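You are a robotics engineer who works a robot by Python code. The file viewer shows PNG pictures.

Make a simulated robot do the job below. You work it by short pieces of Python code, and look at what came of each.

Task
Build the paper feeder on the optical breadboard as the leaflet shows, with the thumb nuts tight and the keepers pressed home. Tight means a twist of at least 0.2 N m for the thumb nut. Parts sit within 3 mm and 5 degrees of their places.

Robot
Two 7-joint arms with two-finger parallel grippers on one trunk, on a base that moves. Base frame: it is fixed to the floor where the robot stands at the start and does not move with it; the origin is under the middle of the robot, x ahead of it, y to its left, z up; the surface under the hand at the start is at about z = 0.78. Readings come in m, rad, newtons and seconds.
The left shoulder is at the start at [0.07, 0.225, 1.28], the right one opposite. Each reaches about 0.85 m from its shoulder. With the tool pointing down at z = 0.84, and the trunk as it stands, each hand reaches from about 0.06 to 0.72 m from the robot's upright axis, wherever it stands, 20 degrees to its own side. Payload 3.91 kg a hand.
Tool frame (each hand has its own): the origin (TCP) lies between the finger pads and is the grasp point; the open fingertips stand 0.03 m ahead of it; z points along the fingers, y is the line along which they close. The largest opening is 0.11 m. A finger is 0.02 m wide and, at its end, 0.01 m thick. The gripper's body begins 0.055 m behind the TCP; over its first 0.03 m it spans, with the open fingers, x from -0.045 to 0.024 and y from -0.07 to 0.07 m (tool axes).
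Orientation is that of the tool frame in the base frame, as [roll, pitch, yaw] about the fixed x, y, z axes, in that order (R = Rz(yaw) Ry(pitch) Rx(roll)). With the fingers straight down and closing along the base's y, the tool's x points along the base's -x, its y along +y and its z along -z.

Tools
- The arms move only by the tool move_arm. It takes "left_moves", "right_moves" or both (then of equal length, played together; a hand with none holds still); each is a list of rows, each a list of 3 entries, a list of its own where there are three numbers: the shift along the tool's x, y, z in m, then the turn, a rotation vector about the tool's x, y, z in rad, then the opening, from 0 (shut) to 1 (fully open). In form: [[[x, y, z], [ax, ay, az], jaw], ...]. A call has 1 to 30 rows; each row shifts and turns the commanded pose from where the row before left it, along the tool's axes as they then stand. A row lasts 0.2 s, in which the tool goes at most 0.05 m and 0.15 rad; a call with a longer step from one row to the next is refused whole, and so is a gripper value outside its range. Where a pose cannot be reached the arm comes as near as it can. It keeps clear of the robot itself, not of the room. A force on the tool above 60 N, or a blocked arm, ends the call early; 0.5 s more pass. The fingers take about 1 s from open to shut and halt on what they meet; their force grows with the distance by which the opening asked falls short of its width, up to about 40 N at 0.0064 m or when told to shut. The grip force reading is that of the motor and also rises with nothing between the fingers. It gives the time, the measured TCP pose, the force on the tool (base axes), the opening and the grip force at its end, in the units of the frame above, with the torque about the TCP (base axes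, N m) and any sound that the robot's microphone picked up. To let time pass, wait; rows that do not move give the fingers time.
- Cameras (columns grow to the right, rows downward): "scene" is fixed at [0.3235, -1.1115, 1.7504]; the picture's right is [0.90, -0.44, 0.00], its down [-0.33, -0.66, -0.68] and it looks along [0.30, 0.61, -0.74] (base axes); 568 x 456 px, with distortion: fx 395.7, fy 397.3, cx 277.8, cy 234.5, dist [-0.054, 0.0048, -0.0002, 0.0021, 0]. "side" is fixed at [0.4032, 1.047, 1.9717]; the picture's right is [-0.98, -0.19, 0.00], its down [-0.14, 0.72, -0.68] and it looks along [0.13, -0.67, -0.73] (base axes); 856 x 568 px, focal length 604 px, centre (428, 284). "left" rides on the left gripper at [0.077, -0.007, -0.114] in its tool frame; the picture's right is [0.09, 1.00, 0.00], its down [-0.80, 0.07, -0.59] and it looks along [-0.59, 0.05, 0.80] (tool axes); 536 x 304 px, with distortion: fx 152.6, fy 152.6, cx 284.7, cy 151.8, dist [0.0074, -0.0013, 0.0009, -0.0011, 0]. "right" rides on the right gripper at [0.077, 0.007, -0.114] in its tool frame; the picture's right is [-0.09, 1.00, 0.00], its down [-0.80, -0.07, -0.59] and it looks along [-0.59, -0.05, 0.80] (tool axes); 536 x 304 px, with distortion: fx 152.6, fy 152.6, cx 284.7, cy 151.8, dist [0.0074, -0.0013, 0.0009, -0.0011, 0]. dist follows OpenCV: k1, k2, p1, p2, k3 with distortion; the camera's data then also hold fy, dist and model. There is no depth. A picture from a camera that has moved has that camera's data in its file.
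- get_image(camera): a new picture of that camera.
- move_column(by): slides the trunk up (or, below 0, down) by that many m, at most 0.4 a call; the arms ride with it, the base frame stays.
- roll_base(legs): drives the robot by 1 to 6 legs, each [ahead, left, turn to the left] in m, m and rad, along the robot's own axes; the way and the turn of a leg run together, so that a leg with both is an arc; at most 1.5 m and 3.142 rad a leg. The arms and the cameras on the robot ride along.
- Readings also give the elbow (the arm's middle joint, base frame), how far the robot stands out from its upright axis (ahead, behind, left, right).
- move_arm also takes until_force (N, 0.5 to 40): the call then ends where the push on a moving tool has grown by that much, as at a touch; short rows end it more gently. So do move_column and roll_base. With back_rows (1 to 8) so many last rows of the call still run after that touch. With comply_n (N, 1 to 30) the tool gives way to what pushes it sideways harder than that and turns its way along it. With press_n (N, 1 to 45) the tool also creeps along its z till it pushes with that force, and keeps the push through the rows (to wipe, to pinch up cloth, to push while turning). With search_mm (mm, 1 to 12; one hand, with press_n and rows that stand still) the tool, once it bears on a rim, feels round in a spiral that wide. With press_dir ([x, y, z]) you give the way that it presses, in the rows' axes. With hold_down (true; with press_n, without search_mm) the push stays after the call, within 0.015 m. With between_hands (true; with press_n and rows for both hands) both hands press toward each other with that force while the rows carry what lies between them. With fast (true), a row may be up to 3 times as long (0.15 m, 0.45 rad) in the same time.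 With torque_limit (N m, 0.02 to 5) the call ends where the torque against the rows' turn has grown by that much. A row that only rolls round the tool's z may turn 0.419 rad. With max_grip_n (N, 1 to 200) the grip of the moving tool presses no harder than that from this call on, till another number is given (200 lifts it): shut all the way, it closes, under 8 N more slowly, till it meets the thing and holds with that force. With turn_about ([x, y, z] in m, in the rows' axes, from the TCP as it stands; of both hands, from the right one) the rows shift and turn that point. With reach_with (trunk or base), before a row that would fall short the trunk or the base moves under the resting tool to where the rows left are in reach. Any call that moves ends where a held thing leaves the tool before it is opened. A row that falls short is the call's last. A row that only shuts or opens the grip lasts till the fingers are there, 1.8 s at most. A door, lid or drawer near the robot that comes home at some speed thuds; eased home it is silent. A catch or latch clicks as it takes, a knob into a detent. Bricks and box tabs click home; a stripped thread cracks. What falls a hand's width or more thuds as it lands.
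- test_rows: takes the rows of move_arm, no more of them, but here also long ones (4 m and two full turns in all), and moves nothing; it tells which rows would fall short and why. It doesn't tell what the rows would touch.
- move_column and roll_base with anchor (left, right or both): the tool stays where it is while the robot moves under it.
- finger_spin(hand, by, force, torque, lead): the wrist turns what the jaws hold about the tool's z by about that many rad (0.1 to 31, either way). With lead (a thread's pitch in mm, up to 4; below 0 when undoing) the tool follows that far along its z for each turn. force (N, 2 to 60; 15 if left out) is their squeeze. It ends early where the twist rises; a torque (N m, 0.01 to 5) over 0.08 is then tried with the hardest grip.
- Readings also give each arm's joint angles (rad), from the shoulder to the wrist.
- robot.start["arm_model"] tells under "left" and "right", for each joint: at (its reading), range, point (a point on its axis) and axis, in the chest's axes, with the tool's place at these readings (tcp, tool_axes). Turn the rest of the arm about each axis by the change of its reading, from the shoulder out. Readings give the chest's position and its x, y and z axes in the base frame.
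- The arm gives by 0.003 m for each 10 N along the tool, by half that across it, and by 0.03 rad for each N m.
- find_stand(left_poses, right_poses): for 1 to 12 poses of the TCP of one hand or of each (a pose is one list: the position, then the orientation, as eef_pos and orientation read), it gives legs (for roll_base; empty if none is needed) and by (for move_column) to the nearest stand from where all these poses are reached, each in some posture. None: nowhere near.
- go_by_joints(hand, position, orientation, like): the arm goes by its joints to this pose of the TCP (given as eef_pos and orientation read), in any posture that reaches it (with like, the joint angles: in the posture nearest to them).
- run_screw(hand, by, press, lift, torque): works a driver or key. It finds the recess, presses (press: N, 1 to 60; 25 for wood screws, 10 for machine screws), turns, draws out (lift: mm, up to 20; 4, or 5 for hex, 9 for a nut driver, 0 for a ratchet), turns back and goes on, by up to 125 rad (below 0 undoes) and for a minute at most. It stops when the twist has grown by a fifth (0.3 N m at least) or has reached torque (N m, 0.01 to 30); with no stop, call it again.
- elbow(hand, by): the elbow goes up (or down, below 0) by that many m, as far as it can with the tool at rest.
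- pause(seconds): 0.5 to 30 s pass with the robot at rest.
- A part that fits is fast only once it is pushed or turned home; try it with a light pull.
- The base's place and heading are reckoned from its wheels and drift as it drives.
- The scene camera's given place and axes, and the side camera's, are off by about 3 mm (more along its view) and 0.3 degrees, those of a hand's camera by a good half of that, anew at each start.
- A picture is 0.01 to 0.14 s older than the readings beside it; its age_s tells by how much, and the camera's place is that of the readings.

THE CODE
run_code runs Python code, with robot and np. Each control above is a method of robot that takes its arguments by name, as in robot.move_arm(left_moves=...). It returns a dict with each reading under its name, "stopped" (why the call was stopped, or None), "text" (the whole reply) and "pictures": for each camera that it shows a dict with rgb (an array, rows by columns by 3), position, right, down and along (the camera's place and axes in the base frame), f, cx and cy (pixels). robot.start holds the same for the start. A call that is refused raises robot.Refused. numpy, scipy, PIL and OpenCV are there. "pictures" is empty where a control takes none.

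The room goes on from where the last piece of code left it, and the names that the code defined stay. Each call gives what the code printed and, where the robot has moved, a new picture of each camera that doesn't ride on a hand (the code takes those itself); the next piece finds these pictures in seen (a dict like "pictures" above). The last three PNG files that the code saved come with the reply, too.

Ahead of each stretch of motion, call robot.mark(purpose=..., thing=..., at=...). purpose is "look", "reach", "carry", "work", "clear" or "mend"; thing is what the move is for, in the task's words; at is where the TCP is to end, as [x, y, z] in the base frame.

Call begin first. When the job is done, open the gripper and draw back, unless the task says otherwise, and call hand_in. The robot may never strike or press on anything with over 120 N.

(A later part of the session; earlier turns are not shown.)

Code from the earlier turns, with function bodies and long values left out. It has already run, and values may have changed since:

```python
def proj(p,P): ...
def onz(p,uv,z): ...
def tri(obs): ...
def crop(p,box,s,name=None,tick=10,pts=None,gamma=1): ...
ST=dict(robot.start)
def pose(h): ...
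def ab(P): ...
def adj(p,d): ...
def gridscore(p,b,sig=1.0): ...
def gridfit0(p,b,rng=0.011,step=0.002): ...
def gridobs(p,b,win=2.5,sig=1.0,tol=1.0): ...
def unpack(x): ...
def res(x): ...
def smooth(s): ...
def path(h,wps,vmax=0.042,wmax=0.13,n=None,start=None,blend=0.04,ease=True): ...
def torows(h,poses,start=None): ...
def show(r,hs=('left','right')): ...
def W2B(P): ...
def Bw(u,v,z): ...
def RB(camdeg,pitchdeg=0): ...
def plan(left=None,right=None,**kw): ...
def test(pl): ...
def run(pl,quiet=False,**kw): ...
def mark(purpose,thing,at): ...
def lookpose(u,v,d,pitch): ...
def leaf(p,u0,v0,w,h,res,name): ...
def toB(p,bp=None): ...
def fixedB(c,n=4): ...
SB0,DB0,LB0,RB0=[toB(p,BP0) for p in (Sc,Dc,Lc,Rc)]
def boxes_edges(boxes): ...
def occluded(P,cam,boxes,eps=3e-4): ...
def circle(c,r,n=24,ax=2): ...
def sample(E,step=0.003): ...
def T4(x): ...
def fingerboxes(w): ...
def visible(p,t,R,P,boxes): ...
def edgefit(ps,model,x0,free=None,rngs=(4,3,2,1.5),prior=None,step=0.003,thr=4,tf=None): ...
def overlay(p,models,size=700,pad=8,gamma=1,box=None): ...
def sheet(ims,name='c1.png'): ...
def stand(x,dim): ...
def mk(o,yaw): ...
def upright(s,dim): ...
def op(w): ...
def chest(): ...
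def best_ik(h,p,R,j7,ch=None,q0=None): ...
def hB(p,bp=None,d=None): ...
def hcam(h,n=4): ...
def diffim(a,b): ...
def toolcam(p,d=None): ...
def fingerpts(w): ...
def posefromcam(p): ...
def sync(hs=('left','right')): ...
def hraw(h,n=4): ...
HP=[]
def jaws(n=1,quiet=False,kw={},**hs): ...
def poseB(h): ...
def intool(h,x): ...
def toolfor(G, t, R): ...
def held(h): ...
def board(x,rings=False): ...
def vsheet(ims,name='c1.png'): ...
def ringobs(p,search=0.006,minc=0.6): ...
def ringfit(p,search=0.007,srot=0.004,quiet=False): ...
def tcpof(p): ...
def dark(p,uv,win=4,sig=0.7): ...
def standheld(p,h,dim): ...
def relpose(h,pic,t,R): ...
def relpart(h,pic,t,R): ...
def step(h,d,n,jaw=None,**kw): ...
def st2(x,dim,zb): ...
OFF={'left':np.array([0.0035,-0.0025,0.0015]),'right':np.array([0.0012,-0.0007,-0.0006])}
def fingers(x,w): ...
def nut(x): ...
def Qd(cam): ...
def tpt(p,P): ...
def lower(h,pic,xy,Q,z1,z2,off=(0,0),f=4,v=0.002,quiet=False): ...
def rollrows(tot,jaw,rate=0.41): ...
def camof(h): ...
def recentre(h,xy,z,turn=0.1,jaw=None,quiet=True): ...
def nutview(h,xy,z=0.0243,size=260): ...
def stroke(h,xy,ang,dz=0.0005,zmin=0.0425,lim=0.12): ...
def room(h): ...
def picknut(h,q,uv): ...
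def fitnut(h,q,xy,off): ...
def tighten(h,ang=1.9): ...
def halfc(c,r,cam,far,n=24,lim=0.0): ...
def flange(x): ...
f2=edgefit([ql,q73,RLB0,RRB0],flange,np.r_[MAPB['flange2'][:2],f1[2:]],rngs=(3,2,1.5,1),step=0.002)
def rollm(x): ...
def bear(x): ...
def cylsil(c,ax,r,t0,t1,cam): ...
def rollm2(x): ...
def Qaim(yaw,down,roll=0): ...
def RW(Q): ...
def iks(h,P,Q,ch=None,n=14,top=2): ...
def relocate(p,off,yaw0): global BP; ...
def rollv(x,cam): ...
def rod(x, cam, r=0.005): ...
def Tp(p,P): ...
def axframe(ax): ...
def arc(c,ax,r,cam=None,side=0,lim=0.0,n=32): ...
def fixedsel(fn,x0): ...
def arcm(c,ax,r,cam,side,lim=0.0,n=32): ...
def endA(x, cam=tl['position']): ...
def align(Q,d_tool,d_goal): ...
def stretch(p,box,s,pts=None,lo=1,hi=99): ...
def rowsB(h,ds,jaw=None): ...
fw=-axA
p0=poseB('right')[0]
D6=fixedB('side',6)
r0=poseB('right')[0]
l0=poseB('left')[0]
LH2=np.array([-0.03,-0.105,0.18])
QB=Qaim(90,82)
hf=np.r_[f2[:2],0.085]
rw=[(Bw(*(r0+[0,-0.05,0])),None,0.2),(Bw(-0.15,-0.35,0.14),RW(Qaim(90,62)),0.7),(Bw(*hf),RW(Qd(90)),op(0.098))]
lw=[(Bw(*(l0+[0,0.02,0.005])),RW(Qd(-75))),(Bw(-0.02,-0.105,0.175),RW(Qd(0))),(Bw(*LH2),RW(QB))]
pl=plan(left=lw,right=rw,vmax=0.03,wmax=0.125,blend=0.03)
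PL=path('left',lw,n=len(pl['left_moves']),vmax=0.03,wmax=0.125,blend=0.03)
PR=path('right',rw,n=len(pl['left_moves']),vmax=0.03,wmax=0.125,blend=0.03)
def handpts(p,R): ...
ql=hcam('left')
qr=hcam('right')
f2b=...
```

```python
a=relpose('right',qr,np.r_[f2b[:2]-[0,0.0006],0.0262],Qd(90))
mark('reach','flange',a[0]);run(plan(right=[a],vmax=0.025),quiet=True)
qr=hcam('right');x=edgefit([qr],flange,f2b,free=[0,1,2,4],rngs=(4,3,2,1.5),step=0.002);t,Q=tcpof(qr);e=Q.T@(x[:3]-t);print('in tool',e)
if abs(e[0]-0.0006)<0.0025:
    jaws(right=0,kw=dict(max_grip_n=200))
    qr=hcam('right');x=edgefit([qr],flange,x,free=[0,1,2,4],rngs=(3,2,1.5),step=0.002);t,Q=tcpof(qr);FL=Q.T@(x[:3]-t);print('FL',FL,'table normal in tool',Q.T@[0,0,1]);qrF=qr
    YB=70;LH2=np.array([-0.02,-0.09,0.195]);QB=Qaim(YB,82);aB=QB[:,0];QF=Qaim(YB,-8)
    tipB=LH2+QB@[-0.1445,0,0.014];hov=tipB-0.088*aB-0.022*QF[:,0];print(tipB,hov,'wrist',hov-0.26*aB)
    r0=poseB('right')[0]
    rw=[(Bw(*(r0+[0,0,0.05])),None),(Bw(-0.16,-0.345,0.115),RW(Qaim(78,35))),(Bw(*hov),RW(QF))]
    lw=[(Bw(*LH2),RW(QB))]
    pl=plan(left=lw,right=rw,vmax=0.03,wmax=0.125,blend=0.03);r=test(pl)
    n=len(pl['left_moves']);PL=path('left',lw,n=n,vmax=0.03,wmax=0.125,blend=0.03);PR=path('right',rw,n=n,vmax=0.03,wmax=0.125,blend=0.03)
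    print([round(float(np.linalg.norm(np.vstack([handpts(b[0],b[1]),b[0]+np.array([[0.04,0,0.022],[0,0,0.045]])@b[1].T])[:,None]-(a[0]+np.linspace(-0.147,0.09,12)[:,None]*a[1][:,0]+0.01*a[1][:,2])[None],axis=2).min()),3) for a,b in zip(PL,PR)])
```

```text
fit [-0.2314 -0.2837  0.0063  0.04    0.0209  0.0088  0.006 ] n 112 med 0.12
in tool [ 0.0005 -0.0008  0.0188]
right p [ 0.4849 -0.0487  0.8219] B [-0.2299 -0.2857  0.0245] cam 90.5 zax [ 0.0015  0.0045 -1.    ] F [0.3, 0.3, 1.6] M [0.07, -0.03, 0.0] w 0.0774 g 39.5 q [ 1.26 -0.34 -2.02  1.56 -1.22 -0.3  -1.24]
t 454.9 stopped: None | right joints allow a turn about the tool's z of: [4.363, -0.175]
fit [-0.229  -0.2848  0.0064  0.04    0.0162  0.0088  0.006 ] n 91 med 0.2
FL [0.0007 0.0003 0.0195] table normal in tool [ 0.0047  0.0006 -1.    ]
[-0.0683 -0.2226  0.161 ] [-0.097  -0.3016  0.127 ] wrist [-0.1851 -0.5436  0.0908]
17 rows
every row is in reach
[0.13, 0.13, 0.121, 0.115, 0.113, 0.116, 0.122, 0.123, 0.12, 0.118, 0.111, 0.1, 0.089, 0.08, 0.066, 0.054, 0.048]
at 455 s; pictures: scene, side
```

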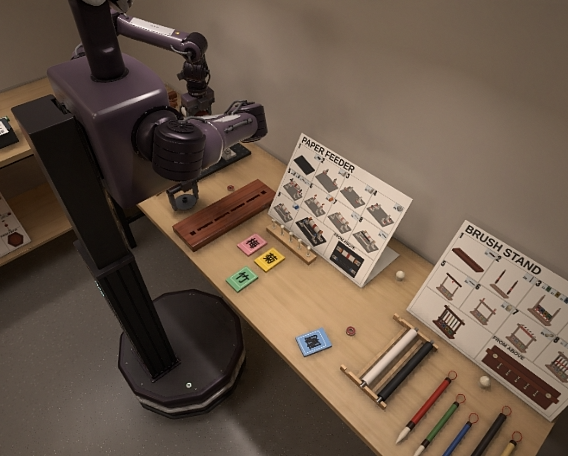

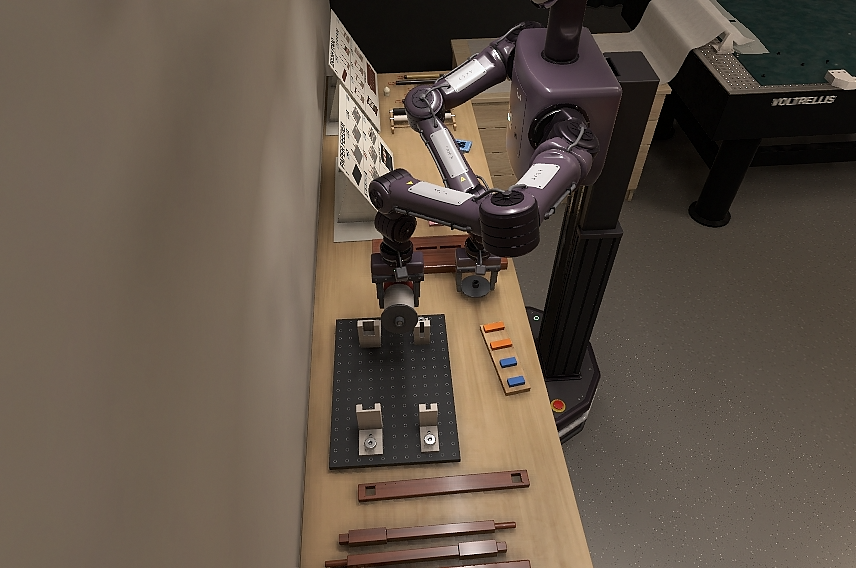

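```python
mark('carry','flange',Bw(*hov))
run(pl)
ql=hcam('left');qr=hcam('right',8);qlr=ringfit(ql);qrr=ringfit(qr,search=0.009);print(ST['right_elbow'])
D6=fixedB('side',6)
sheet([crop(qr,(225,20,345,175),5,gamma=0.7),crop(qrF,(225,70,345,175),5,gamma=0.7),crop(D6,(375,250,475,340),6,gamma=0.7)])
```

```text
left p [0.641  0.1918 0.992 ] B [-0.0195 -0.0909  0.1946] cam 70.5 zax [ 0.0113  0.1401 -0.9901] F [-0.1, -0.3, -4.6] M [0.06, 0.0, -0.01] w 0.0655 g 39.9 q [ 1.95  1.1  -2.1   1.98 -1.4  -0.05  0.49]
right p [ 0.6172 -0.0321  0.924 ] B [-0.0975 -0.3021  0.1266] cam -111.7 zax [0.1017 0.9844 0.1432] F [0.4, 0.0, -0.2] M [0.02, 0.01, -0.01] w 0.0774 g 39.8 q [ 0.78  0.48 -2.05  1.64  0.84  0.26 -2.31]
t 458.9 stopped: None | left joints allow a turn about the tool's z of: [3.491, -2.443] right joints allow a turn about the tool's z of: [6.283, -0.873]
left rings 36 res 0.1 tcp shift mm [ 3.2 -1.6  1. ] rot [-0.001   0.0017 -0.0023]
too few rings 2
[0.6428, -0.5065, 1.0751]
at 459 s; pictures: scene, side, c1.png
```

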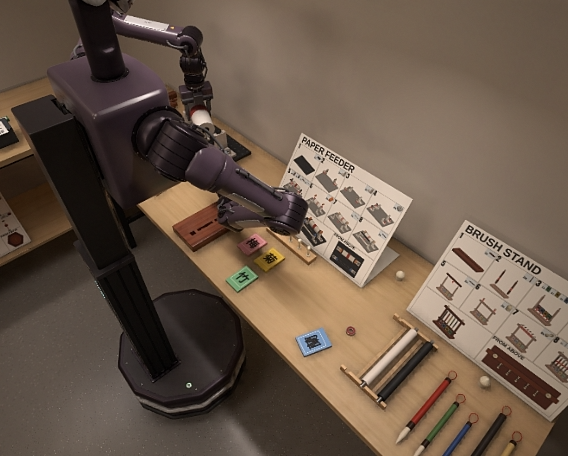

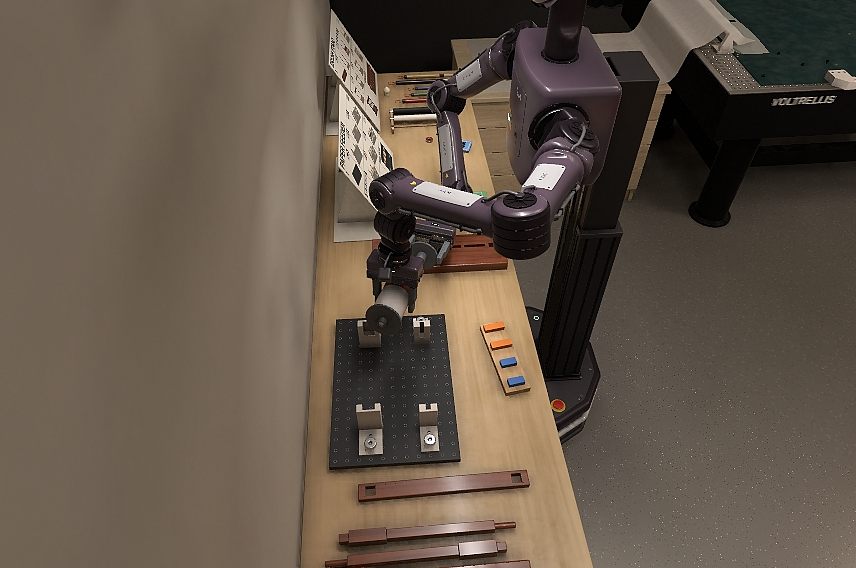

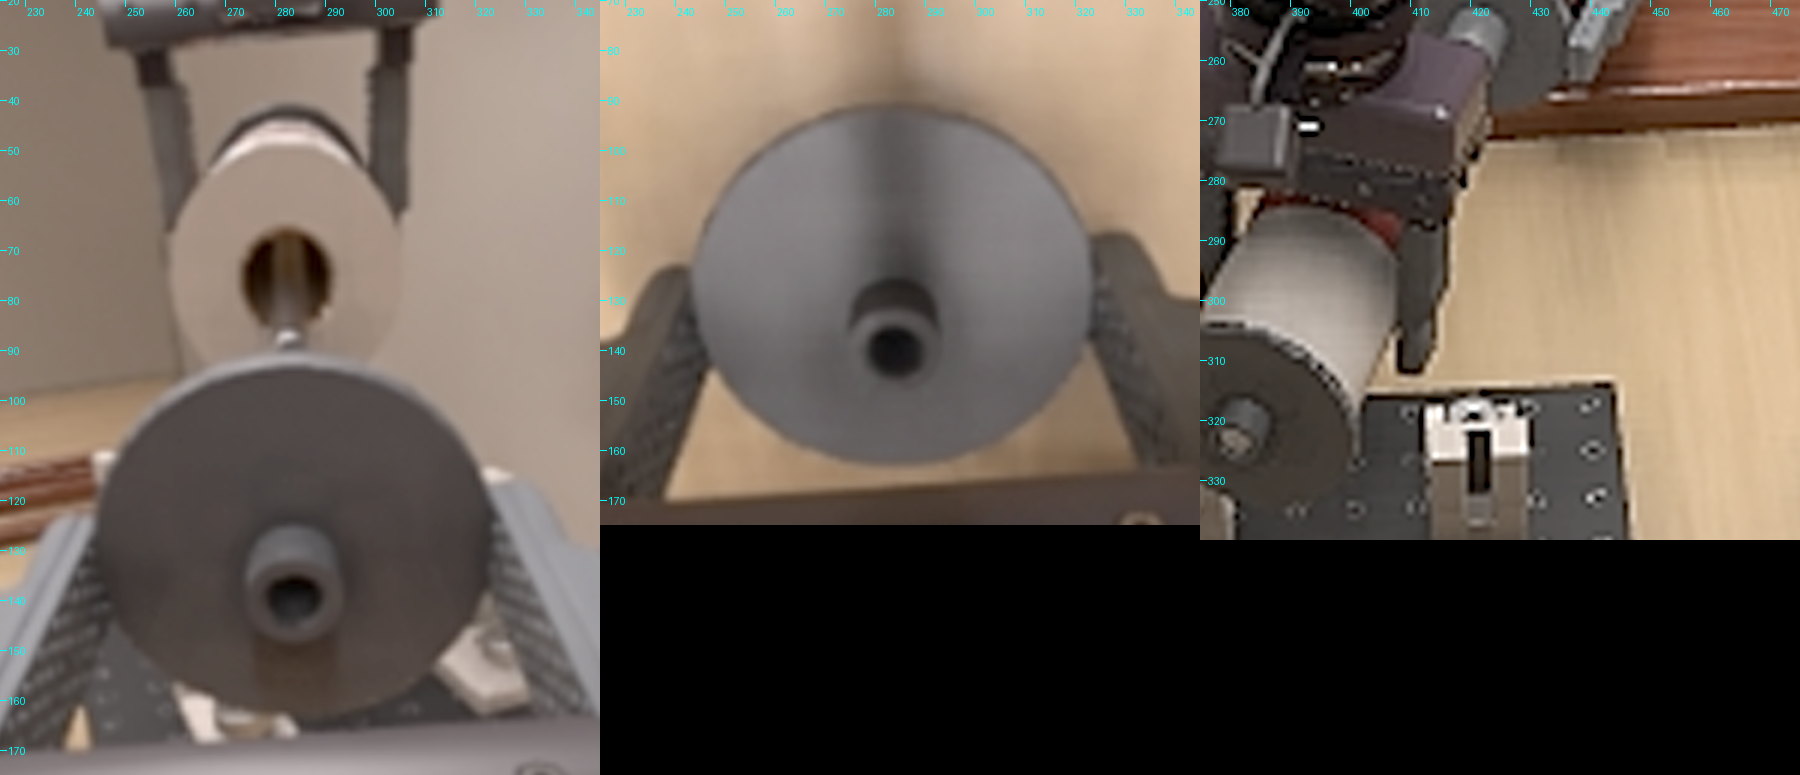

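```python
def tcam(q): 
    o=toolcam(HP[q['id']]);o.pop('tool',None);return o
tr=tcam(qr);cam=tr['position']
tL,QL=tcpof(ql);tR_,QR=tcpof(qr)
aT=QR.T@(QL@[1,0,0]);cT=QR.T@(tL+QL@[-0.1103,0.0004,0.005]-tR_);print('kinematic face',cT,'axis',aT)
def faceB(x):
    c=np.array(x[:3]);ax=np.array([x[3],x[4],1]);ax/=np.linalg.norm(ax);E=[];K=[]
    for e,k in [arcm(c,ax,0.0334,cam,1,-0.45),arcm(c,ax,0.0129,cam,1,-0.6,20),arcm(c+0.181*ax,ax,0.04,cam,1,0.6)]: E+=e;K+=k
    return E,K
x0=np.r_[cT,aT[:2]/aT[2]];mB=fixedsel(faceB,x0);FB=edgefit([tr],mB,x0,rngs=(5,3,2,1.5),step=0.002,thr=2.5,prior=[.01,.01,.005,.01,.01])
def heldfl(x):  # centre of the disc's outer face, axis slopes
    c=np.array(x[:3]);ax=np.array([x[3],x[4],1]);ax/=np.linalg.norm(ax);E=[];K=[]
    for e,k in [arcm(c,ax,0.04,cam,-1,0.35),arcm(c+0.004*ax,ax,0.04,cam,1,0.3),arcm(c-0.014*ax,ax,0.00875,cam,-1,0.0,16),arcm(c-0.014*ax,ax,x[5],cam,0,0,16)]: E+=e;K+=k
    return E,K
x0=np.array([0,0,0.0195,0,0,0.0057]);mF=fixedsel(heldfl,x0);HF=edgefit([tr],mF,x0,rngs=(3,2,1.5),step=0.002,thr=2.5,prior=[.005,.005,.003,.02,.01,.001])
t2=tcam(qrF);HF0=edgefit([t2],mF,x0,rngs=(3,2,1.5),step=0.002,thr=2.5,prior=[.005,.005,.003,.02,.01,.001])
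sheet([overlay(tr,[mB(FB),mF(HF)],900,gamma=0.7),stretch(tr,(268,60,298,95),22)])
```

```text
kinematic face [0.0311 0.0017 0.124 ] axis [-0.0019 -0.0094  1.    ]
fit [ 0.0322  0.0006  0.1263 -0.0036 -0.0071] n 126 med 0.14
fit [-0.0009  0.      0.0217 -0.0273  0.0042  0.0053] n 103 med 0.22
fit [-0.0001  0.0001  0.0198  0.0022 -0.0049  0.0056] n 102 med 0.12
at 459 s; pictures: c1.png
```

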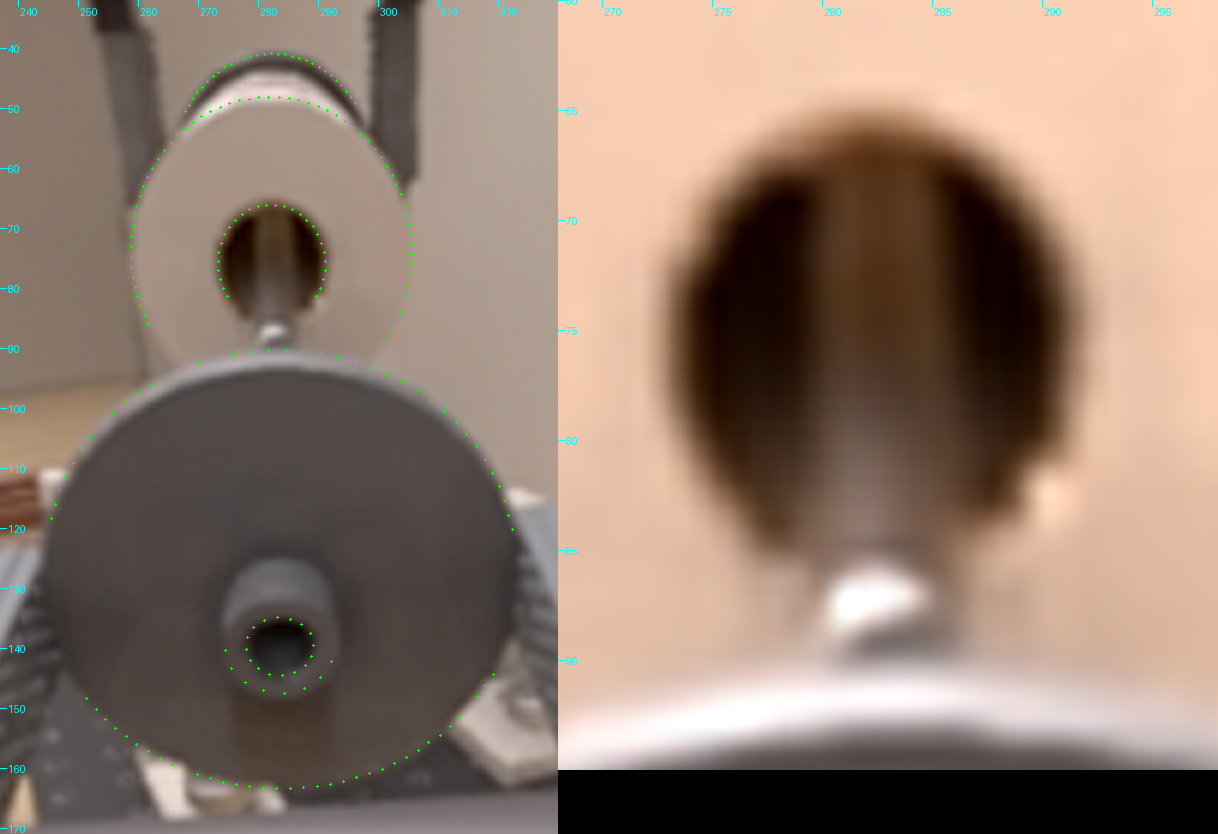

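```python
for zt in (0.089,0.0925,0.096):
    P=onz(tr,(282.3,87.3),zt);print(zt,P,'droop',P[0]-0.0047-FB[0],'side',P[1]-FB[1])
tipT=onz(tr,(282.4,87.3),0.0928)-[0.0047,0,0]
axT=np.array([FB[3],FB[4],1]);axT/=np.linalg.norm(axT);faceT=FB[:3]
hubT=faceT+0.199*axT;shT=hubT-tipT;shT/=np.linalg.norm(shT);print('tip',tipT,'shaft dir',shT)
# everything in board axes, reading frame of the right hand at this picture
tipW=tR_+QR@tipT;faceW=tR_+QR@faceT;axW=QR@axT;shW=QR@shT
SP=np.array([0,0,0.0198+0.0255])   # spigot's end in the tool frame
dmid=(axW+shW)/2;dmid/=np.linalg.norm(dmid);Qn=align(QR,np.array([0,0,1.]),dmid)
g1=tipW-dmid*0.006-Qn@SP
a0=relpose('right',qr,g1-dmid*0.012,Qn);a=relpose('right',qr,g1,Qn)
mark('carry','flange',a[0]);run(plan(right=[a0,a],vmax=0.01,blend=0.006))
qr=hcam('right',8);tr=tcam(qr);t,Q=tcpof(qr)
def faceB2(x):
    c=np.array(x[:3]);ax=np.array([x[3],x[4],1]);ax/=np.linalg.norm(ax);E=[];K=[]
    for e,k in [arcm(c,ax,0.0334,cam,1,0.35),arcm(c+0.181*ax,ax,0.04,cam,1,0.6)]: E+=e;K+=k
    return E,K
cP=Q.T@(faceW-t);aP=Q.T@axW;x0=np.r_[cP,aP[:2]/aP[2]];print('expected',x0);m2=fixedsel(faceB2,x0)
FB2=edgefit([tr],m2,x0,rngs=(3,2,1.5),step=0.002,thr=2.5,prior=[.01,.01,.001,.003,.003])
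sheet([overlay(tr,[m2(FB2)],800,box=(235,35,335,135),gamma=0.7),crop(fixedB('side'),(385,235,465,315),8,gamma=0.7)])
```

```text
0.089 [0.0264 0.0005 0.089 ] droop -0.010520019242692653 side -0.00015690325030317208
0.0925 [0.0256 0.0004 0.0925] droop -0.011357786710877785 side -0.0002784637960116502
0.096 [0.0247 0.0002 0.096 ] droop -0.012195554179062911 side -0.00040002434172012834
tip [0.0208 0.0005 0.0928] shaft dir [ 0.0461 -0.0054  0.9989]
right p [0.6237 0.0046 0.9503] B [-0.0822 -0.2681  0.1529] cam -110.8 zax [0.1036 0.9826 0.1542] F [-0.1, 0.6, 0.0] M [-0.01, -0.02, 0.05] w 0.0774 g 40.5 q [ 0.81  0.41 -2.    1.64  0.79  0.19 -2.3 ]
t 460.4 stopped: None | right joints allow a turn about the tool's z of: [6.283, -0.873]
expected [ 0.01   -0.0005  0.0856 -0.0154 -0.0056]
fit [ 0.0094 -0.0005  0.0857 -0.0147 -0.005 ] n 71 med 0.12
at 460 s; pictures: scene, side, c1.png
```

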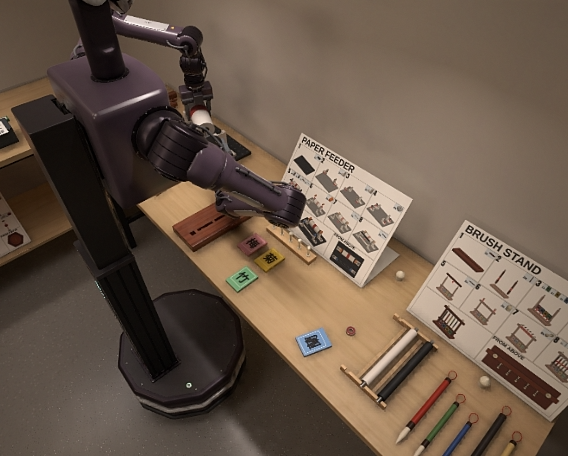

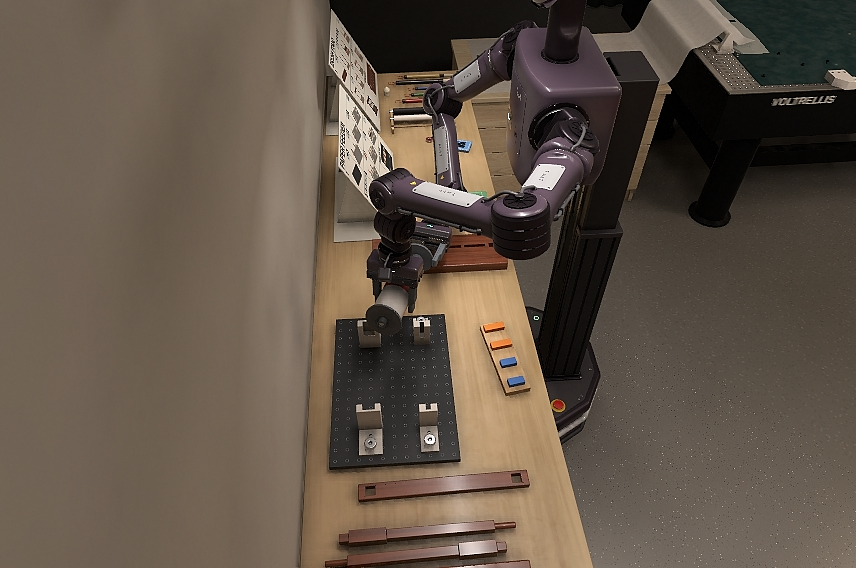

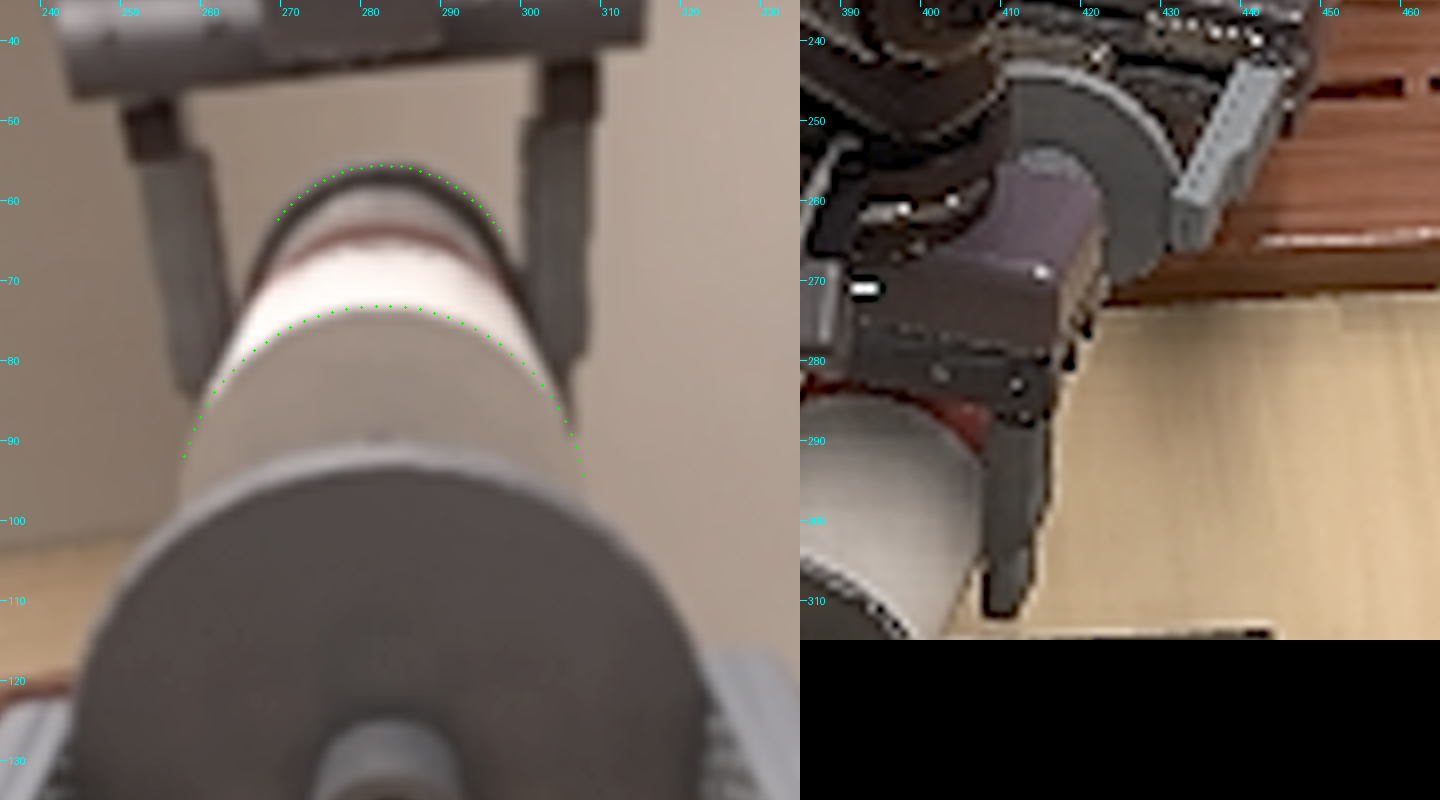

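```python
ql0=hcam('left')
mark('work','flange',pose('right')[0]+pose('right')[1][:,2]*0.06)
r=run({'right_moves':[[[-0.0003,-0.0003,0.002],[0,0,0],0]]+[[[0.00005,0,0.0025],[0,0,0],0]]*8},until_force=3)
ql=hcam('left');qr=hcam('right');tr=tcam(qr);t,Q=tcpof(qr)
cP=Q.T@(faceW-t);aP=Q.T@axW;x0=np.r_[cP,aP[:2]/aP[2]];m2=fixedsel(faceB2,x0)
FB2=edgefit([tr],m2,x0,rngs=(3,2,1.5),step=0.002,thr=2.5,prior=[.01,.01,.001,.003,.003])
sheet([crop(ql0,(225,0,375,75),4,gamma=0.6),crop(ql,(225,0,375,75),4,gamma=0.6),crop(qr,(240,60,330,170),4,gamma=0.7)])
```

```text
right p [0.623  0.0266 0.9525] B [-0.0775 -0.2466  0.1551] cam -109.9 zax [0.0978 0.9822 0.1601] F [0.4, -0.5, 1.3] M [0.04, 0.02, -0.03] w 0.0774 g 40.0 q [ 0.81  0.35 -1.97  1.59  0.76  0.18 -2.28]
t 462.5 stopped: None | right joints allow a turn about the tool's z of: [6.283, -1.047]
fit [ 0.0086  0.0006  0.0637 -0.0162  0.0061] n 69 med 0.13
at 463 s; pictures: scene, side, c1.png
```

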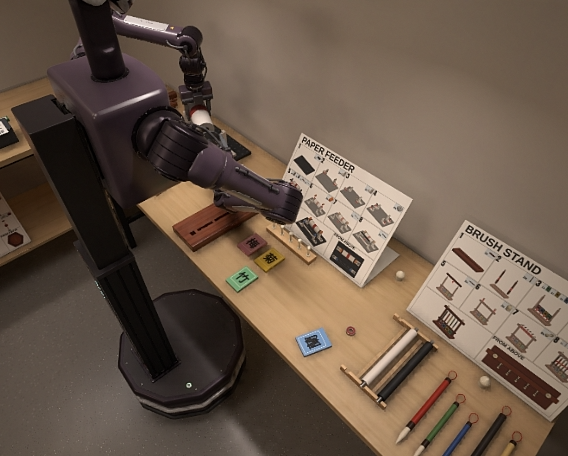

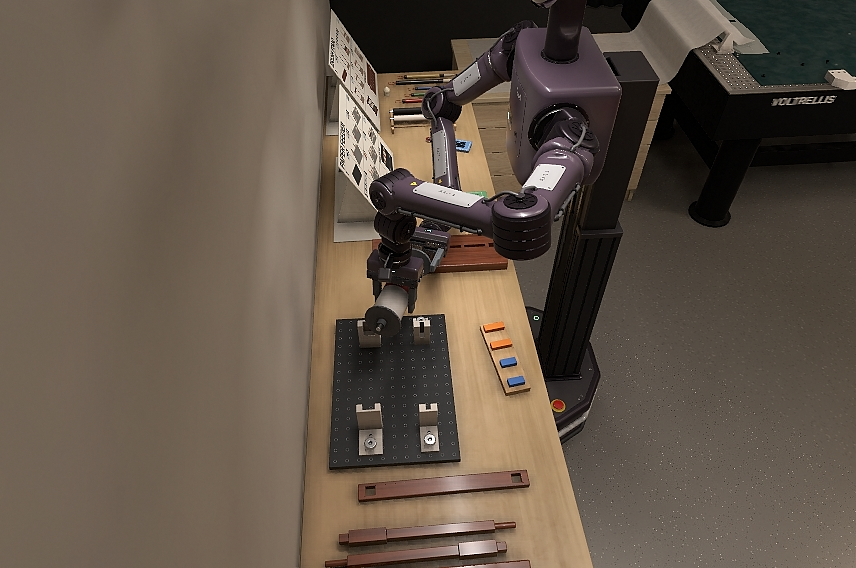

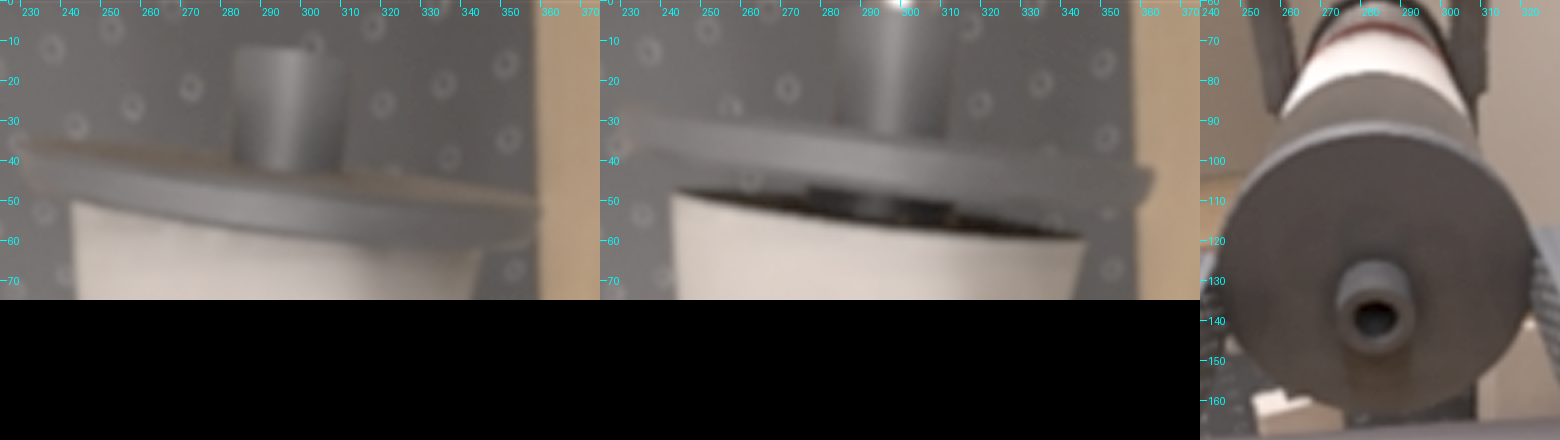

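```python
D7=fixedB('side',8);S7=fixedB('scene',8);qlr=ringfit(ql);tL,QL=tcpof(qlr)
pts=np.array([tL+QL@[0.0887+d,0.0004,0.005] for d in (0,0.005,0.01,0.015,0.02)])
sheet([crop(D6,(365,305,405,340),14,gamma=0.6,pts=proj(D6,pts)),crop(D7,(365,305,405,340),14,gamma=0.6,pts=proj(D7,pts)),crop(S7,(185,95,235,150),9,gamma=0.6)])
stretch(ql,(235,0,365,70),10).save('c2.png')
```

```text
left rings 34 res 0.09 tcp shift mm [ 2.8 -2.9  1. ] rot [-0.0007  0.0014 -0.0031]
at 463 s; pictures: c1.png, c2.png
```

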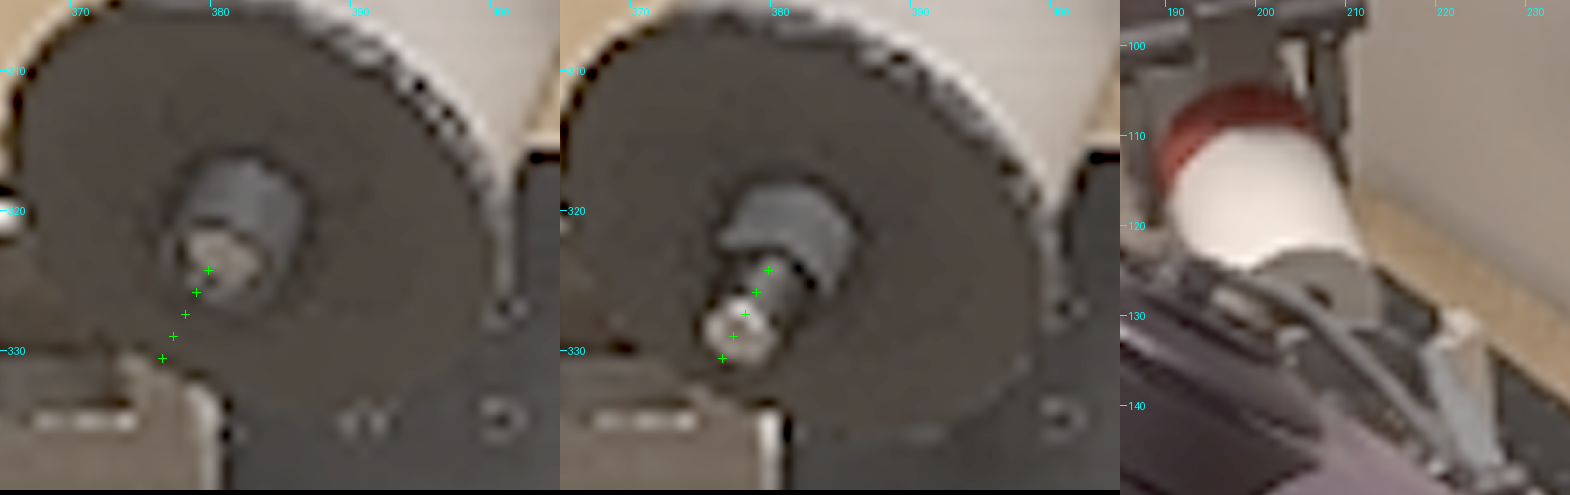

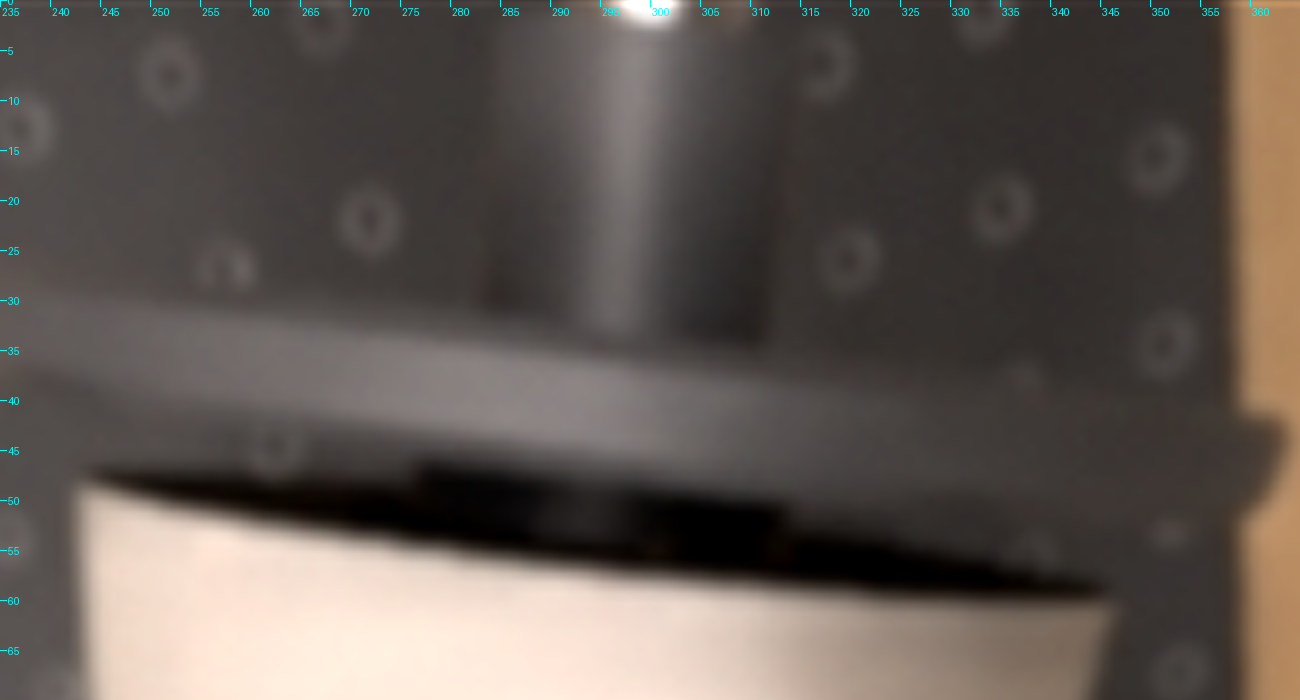

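```python
print('pin tops',tri([(SB0,(272.9,219.3)),(DB0,(409.8,207.5))]),tri([(SB0,(308.2,247.2)),(DB0,(406.2,174.3))]))
YB=85;TI=8;QB=Qaim(YB,90+TI);aB=QB[:,0];QF=Qaim(YB,TI)
BK=np.array([-0.075,-0.1227,0.0665])
Aend=BK-0.007*aB;LH3=Aend-QB@[0.1047,0.0004,0.005]-OFF['left']*[1,1,0.7];print(LH3)
tipB=BK-0.233*aB-0.0095*QF[:,0];hov=tipB-0.092*aB-0.03*QF[:,0];print('tip',tipB,'hover',hov,'wrist',hov-0.26*aB)
hov0=hov-0.01*aB
r0,Qr0=poseB('right');l0=poseB('left')[0]
rw=[(Bw(*(r0-0.075*Qr0[:,2])),None),(Bw(*(hov0+[-0.01,0,0.03])),RW(Qaim(82,4))),(Bw(*hov0),RW(QF))]
lw=[(Bw(*(l0+[-0.01,-0.02,0])),RW(Qaim(73,86))),(Bw(*(LH3+[0.003,-0.006,0.05])),RW(Qaim(84,93))),(Bw(*LH3),RW(QB))]
kw=dict(vmax=0.016,wmax=0.06,blend=0.02)
pl=plan(left=lw,right=rw,**kw);r=test(pl)
n=len(pl['left_moves']);PL=path('left',lw,n=n,**kw);PR=path('right',rw,n=n,**kw)
print('tip to spigot',[round(float(np.linalg.norm((b[0]+b[1]@SP)-(a[0]+a[1]@[-0.1283,0,0.014]))),3) for a,b in zip(PL,PR)])
print('disc bottom',[np.round(W2B(a[0]+a[1]@[0.078,0,0.045])+OFF['left'],3).tolist() for a in PL[-5:]])
```

```text
pin tops (array([-0.0691, -0.5814,  0.0348]), [array([ 0.1, -0. ]), array([0.1, 0. ])]) (array([-0.0649, -0.743 ,  0.0343]), [array([ 0., -0.]), array([0., 0.])])
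[-0.0885 -0.2297  0.0859]
tip [-0.0952 -0.3539  0.0895] hover [-0.1035 -0.4488  0.0726] wrist [-0.126  -0.7053  0.1088]
17 rows
every row is in reach
tip to spigot [0.004, 0.012, 0.014, 0.014, 0.015, 0.016, 0.018, 0.02, 0.022, 0.024, 0.027, 0.03, 0.036, 0.046, 0.054, 0.058, 0.06]
disc bottom [[-0.073, -0.159, 0.085], [-0.075, -0.162, 0.071], [-0.077, -0.162, 0.056], [-0.078, -0.162, 0.04], [-0.079, -0.161, 0.032]]
at 463 s; pictures: scene, side
```

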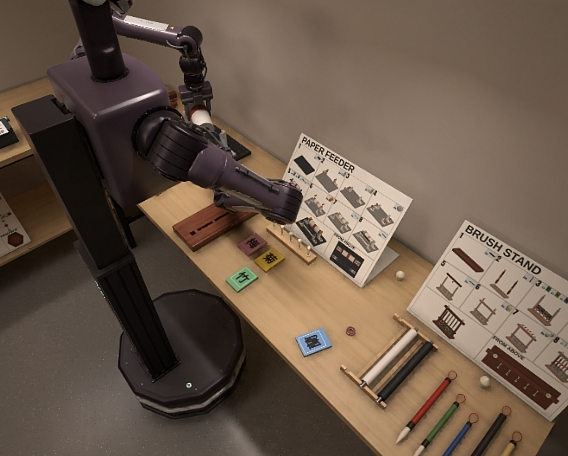

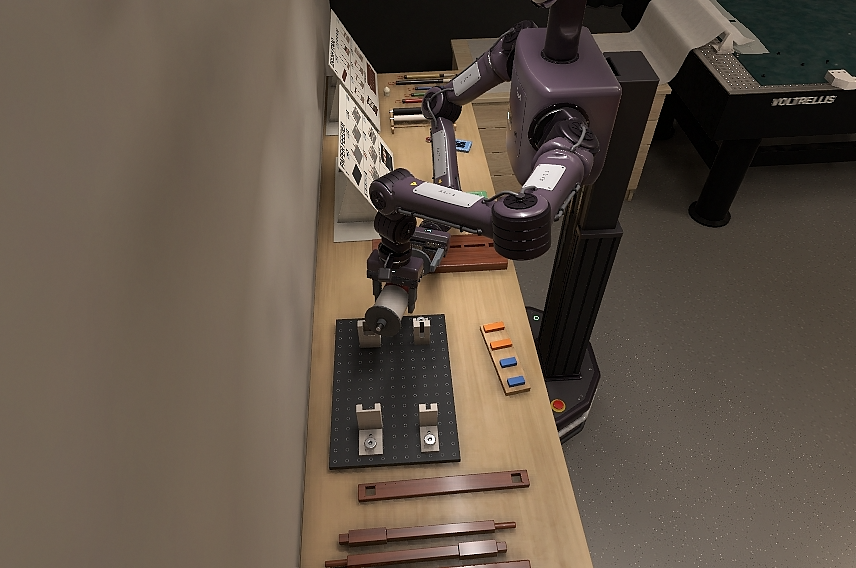

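```python
print(poseB('left'));print(poseB('right'))
a=robot.get_image(camera='scene'); b=robot.get_image(camera='side')
from PIL import Image
print(a.keys())
```

```text
(array([-0.018 , -0.0877,  0.1951]), array([[ 0.337 ,  0.9402,  0.0489],
       [ 0.9308, -0.3405,  0.1326],
       [ 0.1413,  0.0008, -0.99  ]]))
(array([-0.0766, -0.2465,  0.1564]), array([[-0.0546,  0.9409,  0.3342],
       [-0.1499, -0.3386,  0.9289],
       [ 0.9872,  0.0006,  0.1596]]))
dict_keys(['stopped', 'text', 'taken', 'pictures'])
at 463 s; pictures: none, as the robot has not moved
```

```python
L=hcam('left');R_=hcam('right')
Image.fromarray(a['pictures']['scene']['rgb']).resize((1136,912),Image.LANCZOS).save('s.png')
Image.fromarray(b['pictures']['side']['rgb']).save('d.png')
im=np.vstack([np.asarray(L['rgb']),np.asarray(R_['rgb'])]).astype(np.uint8)
Image.fromarray(im).resize((1072,1216),Image.LANCZOS).save('h.png')
```

```text
at 463 s; pictures: s.png, d.png, h.png
```

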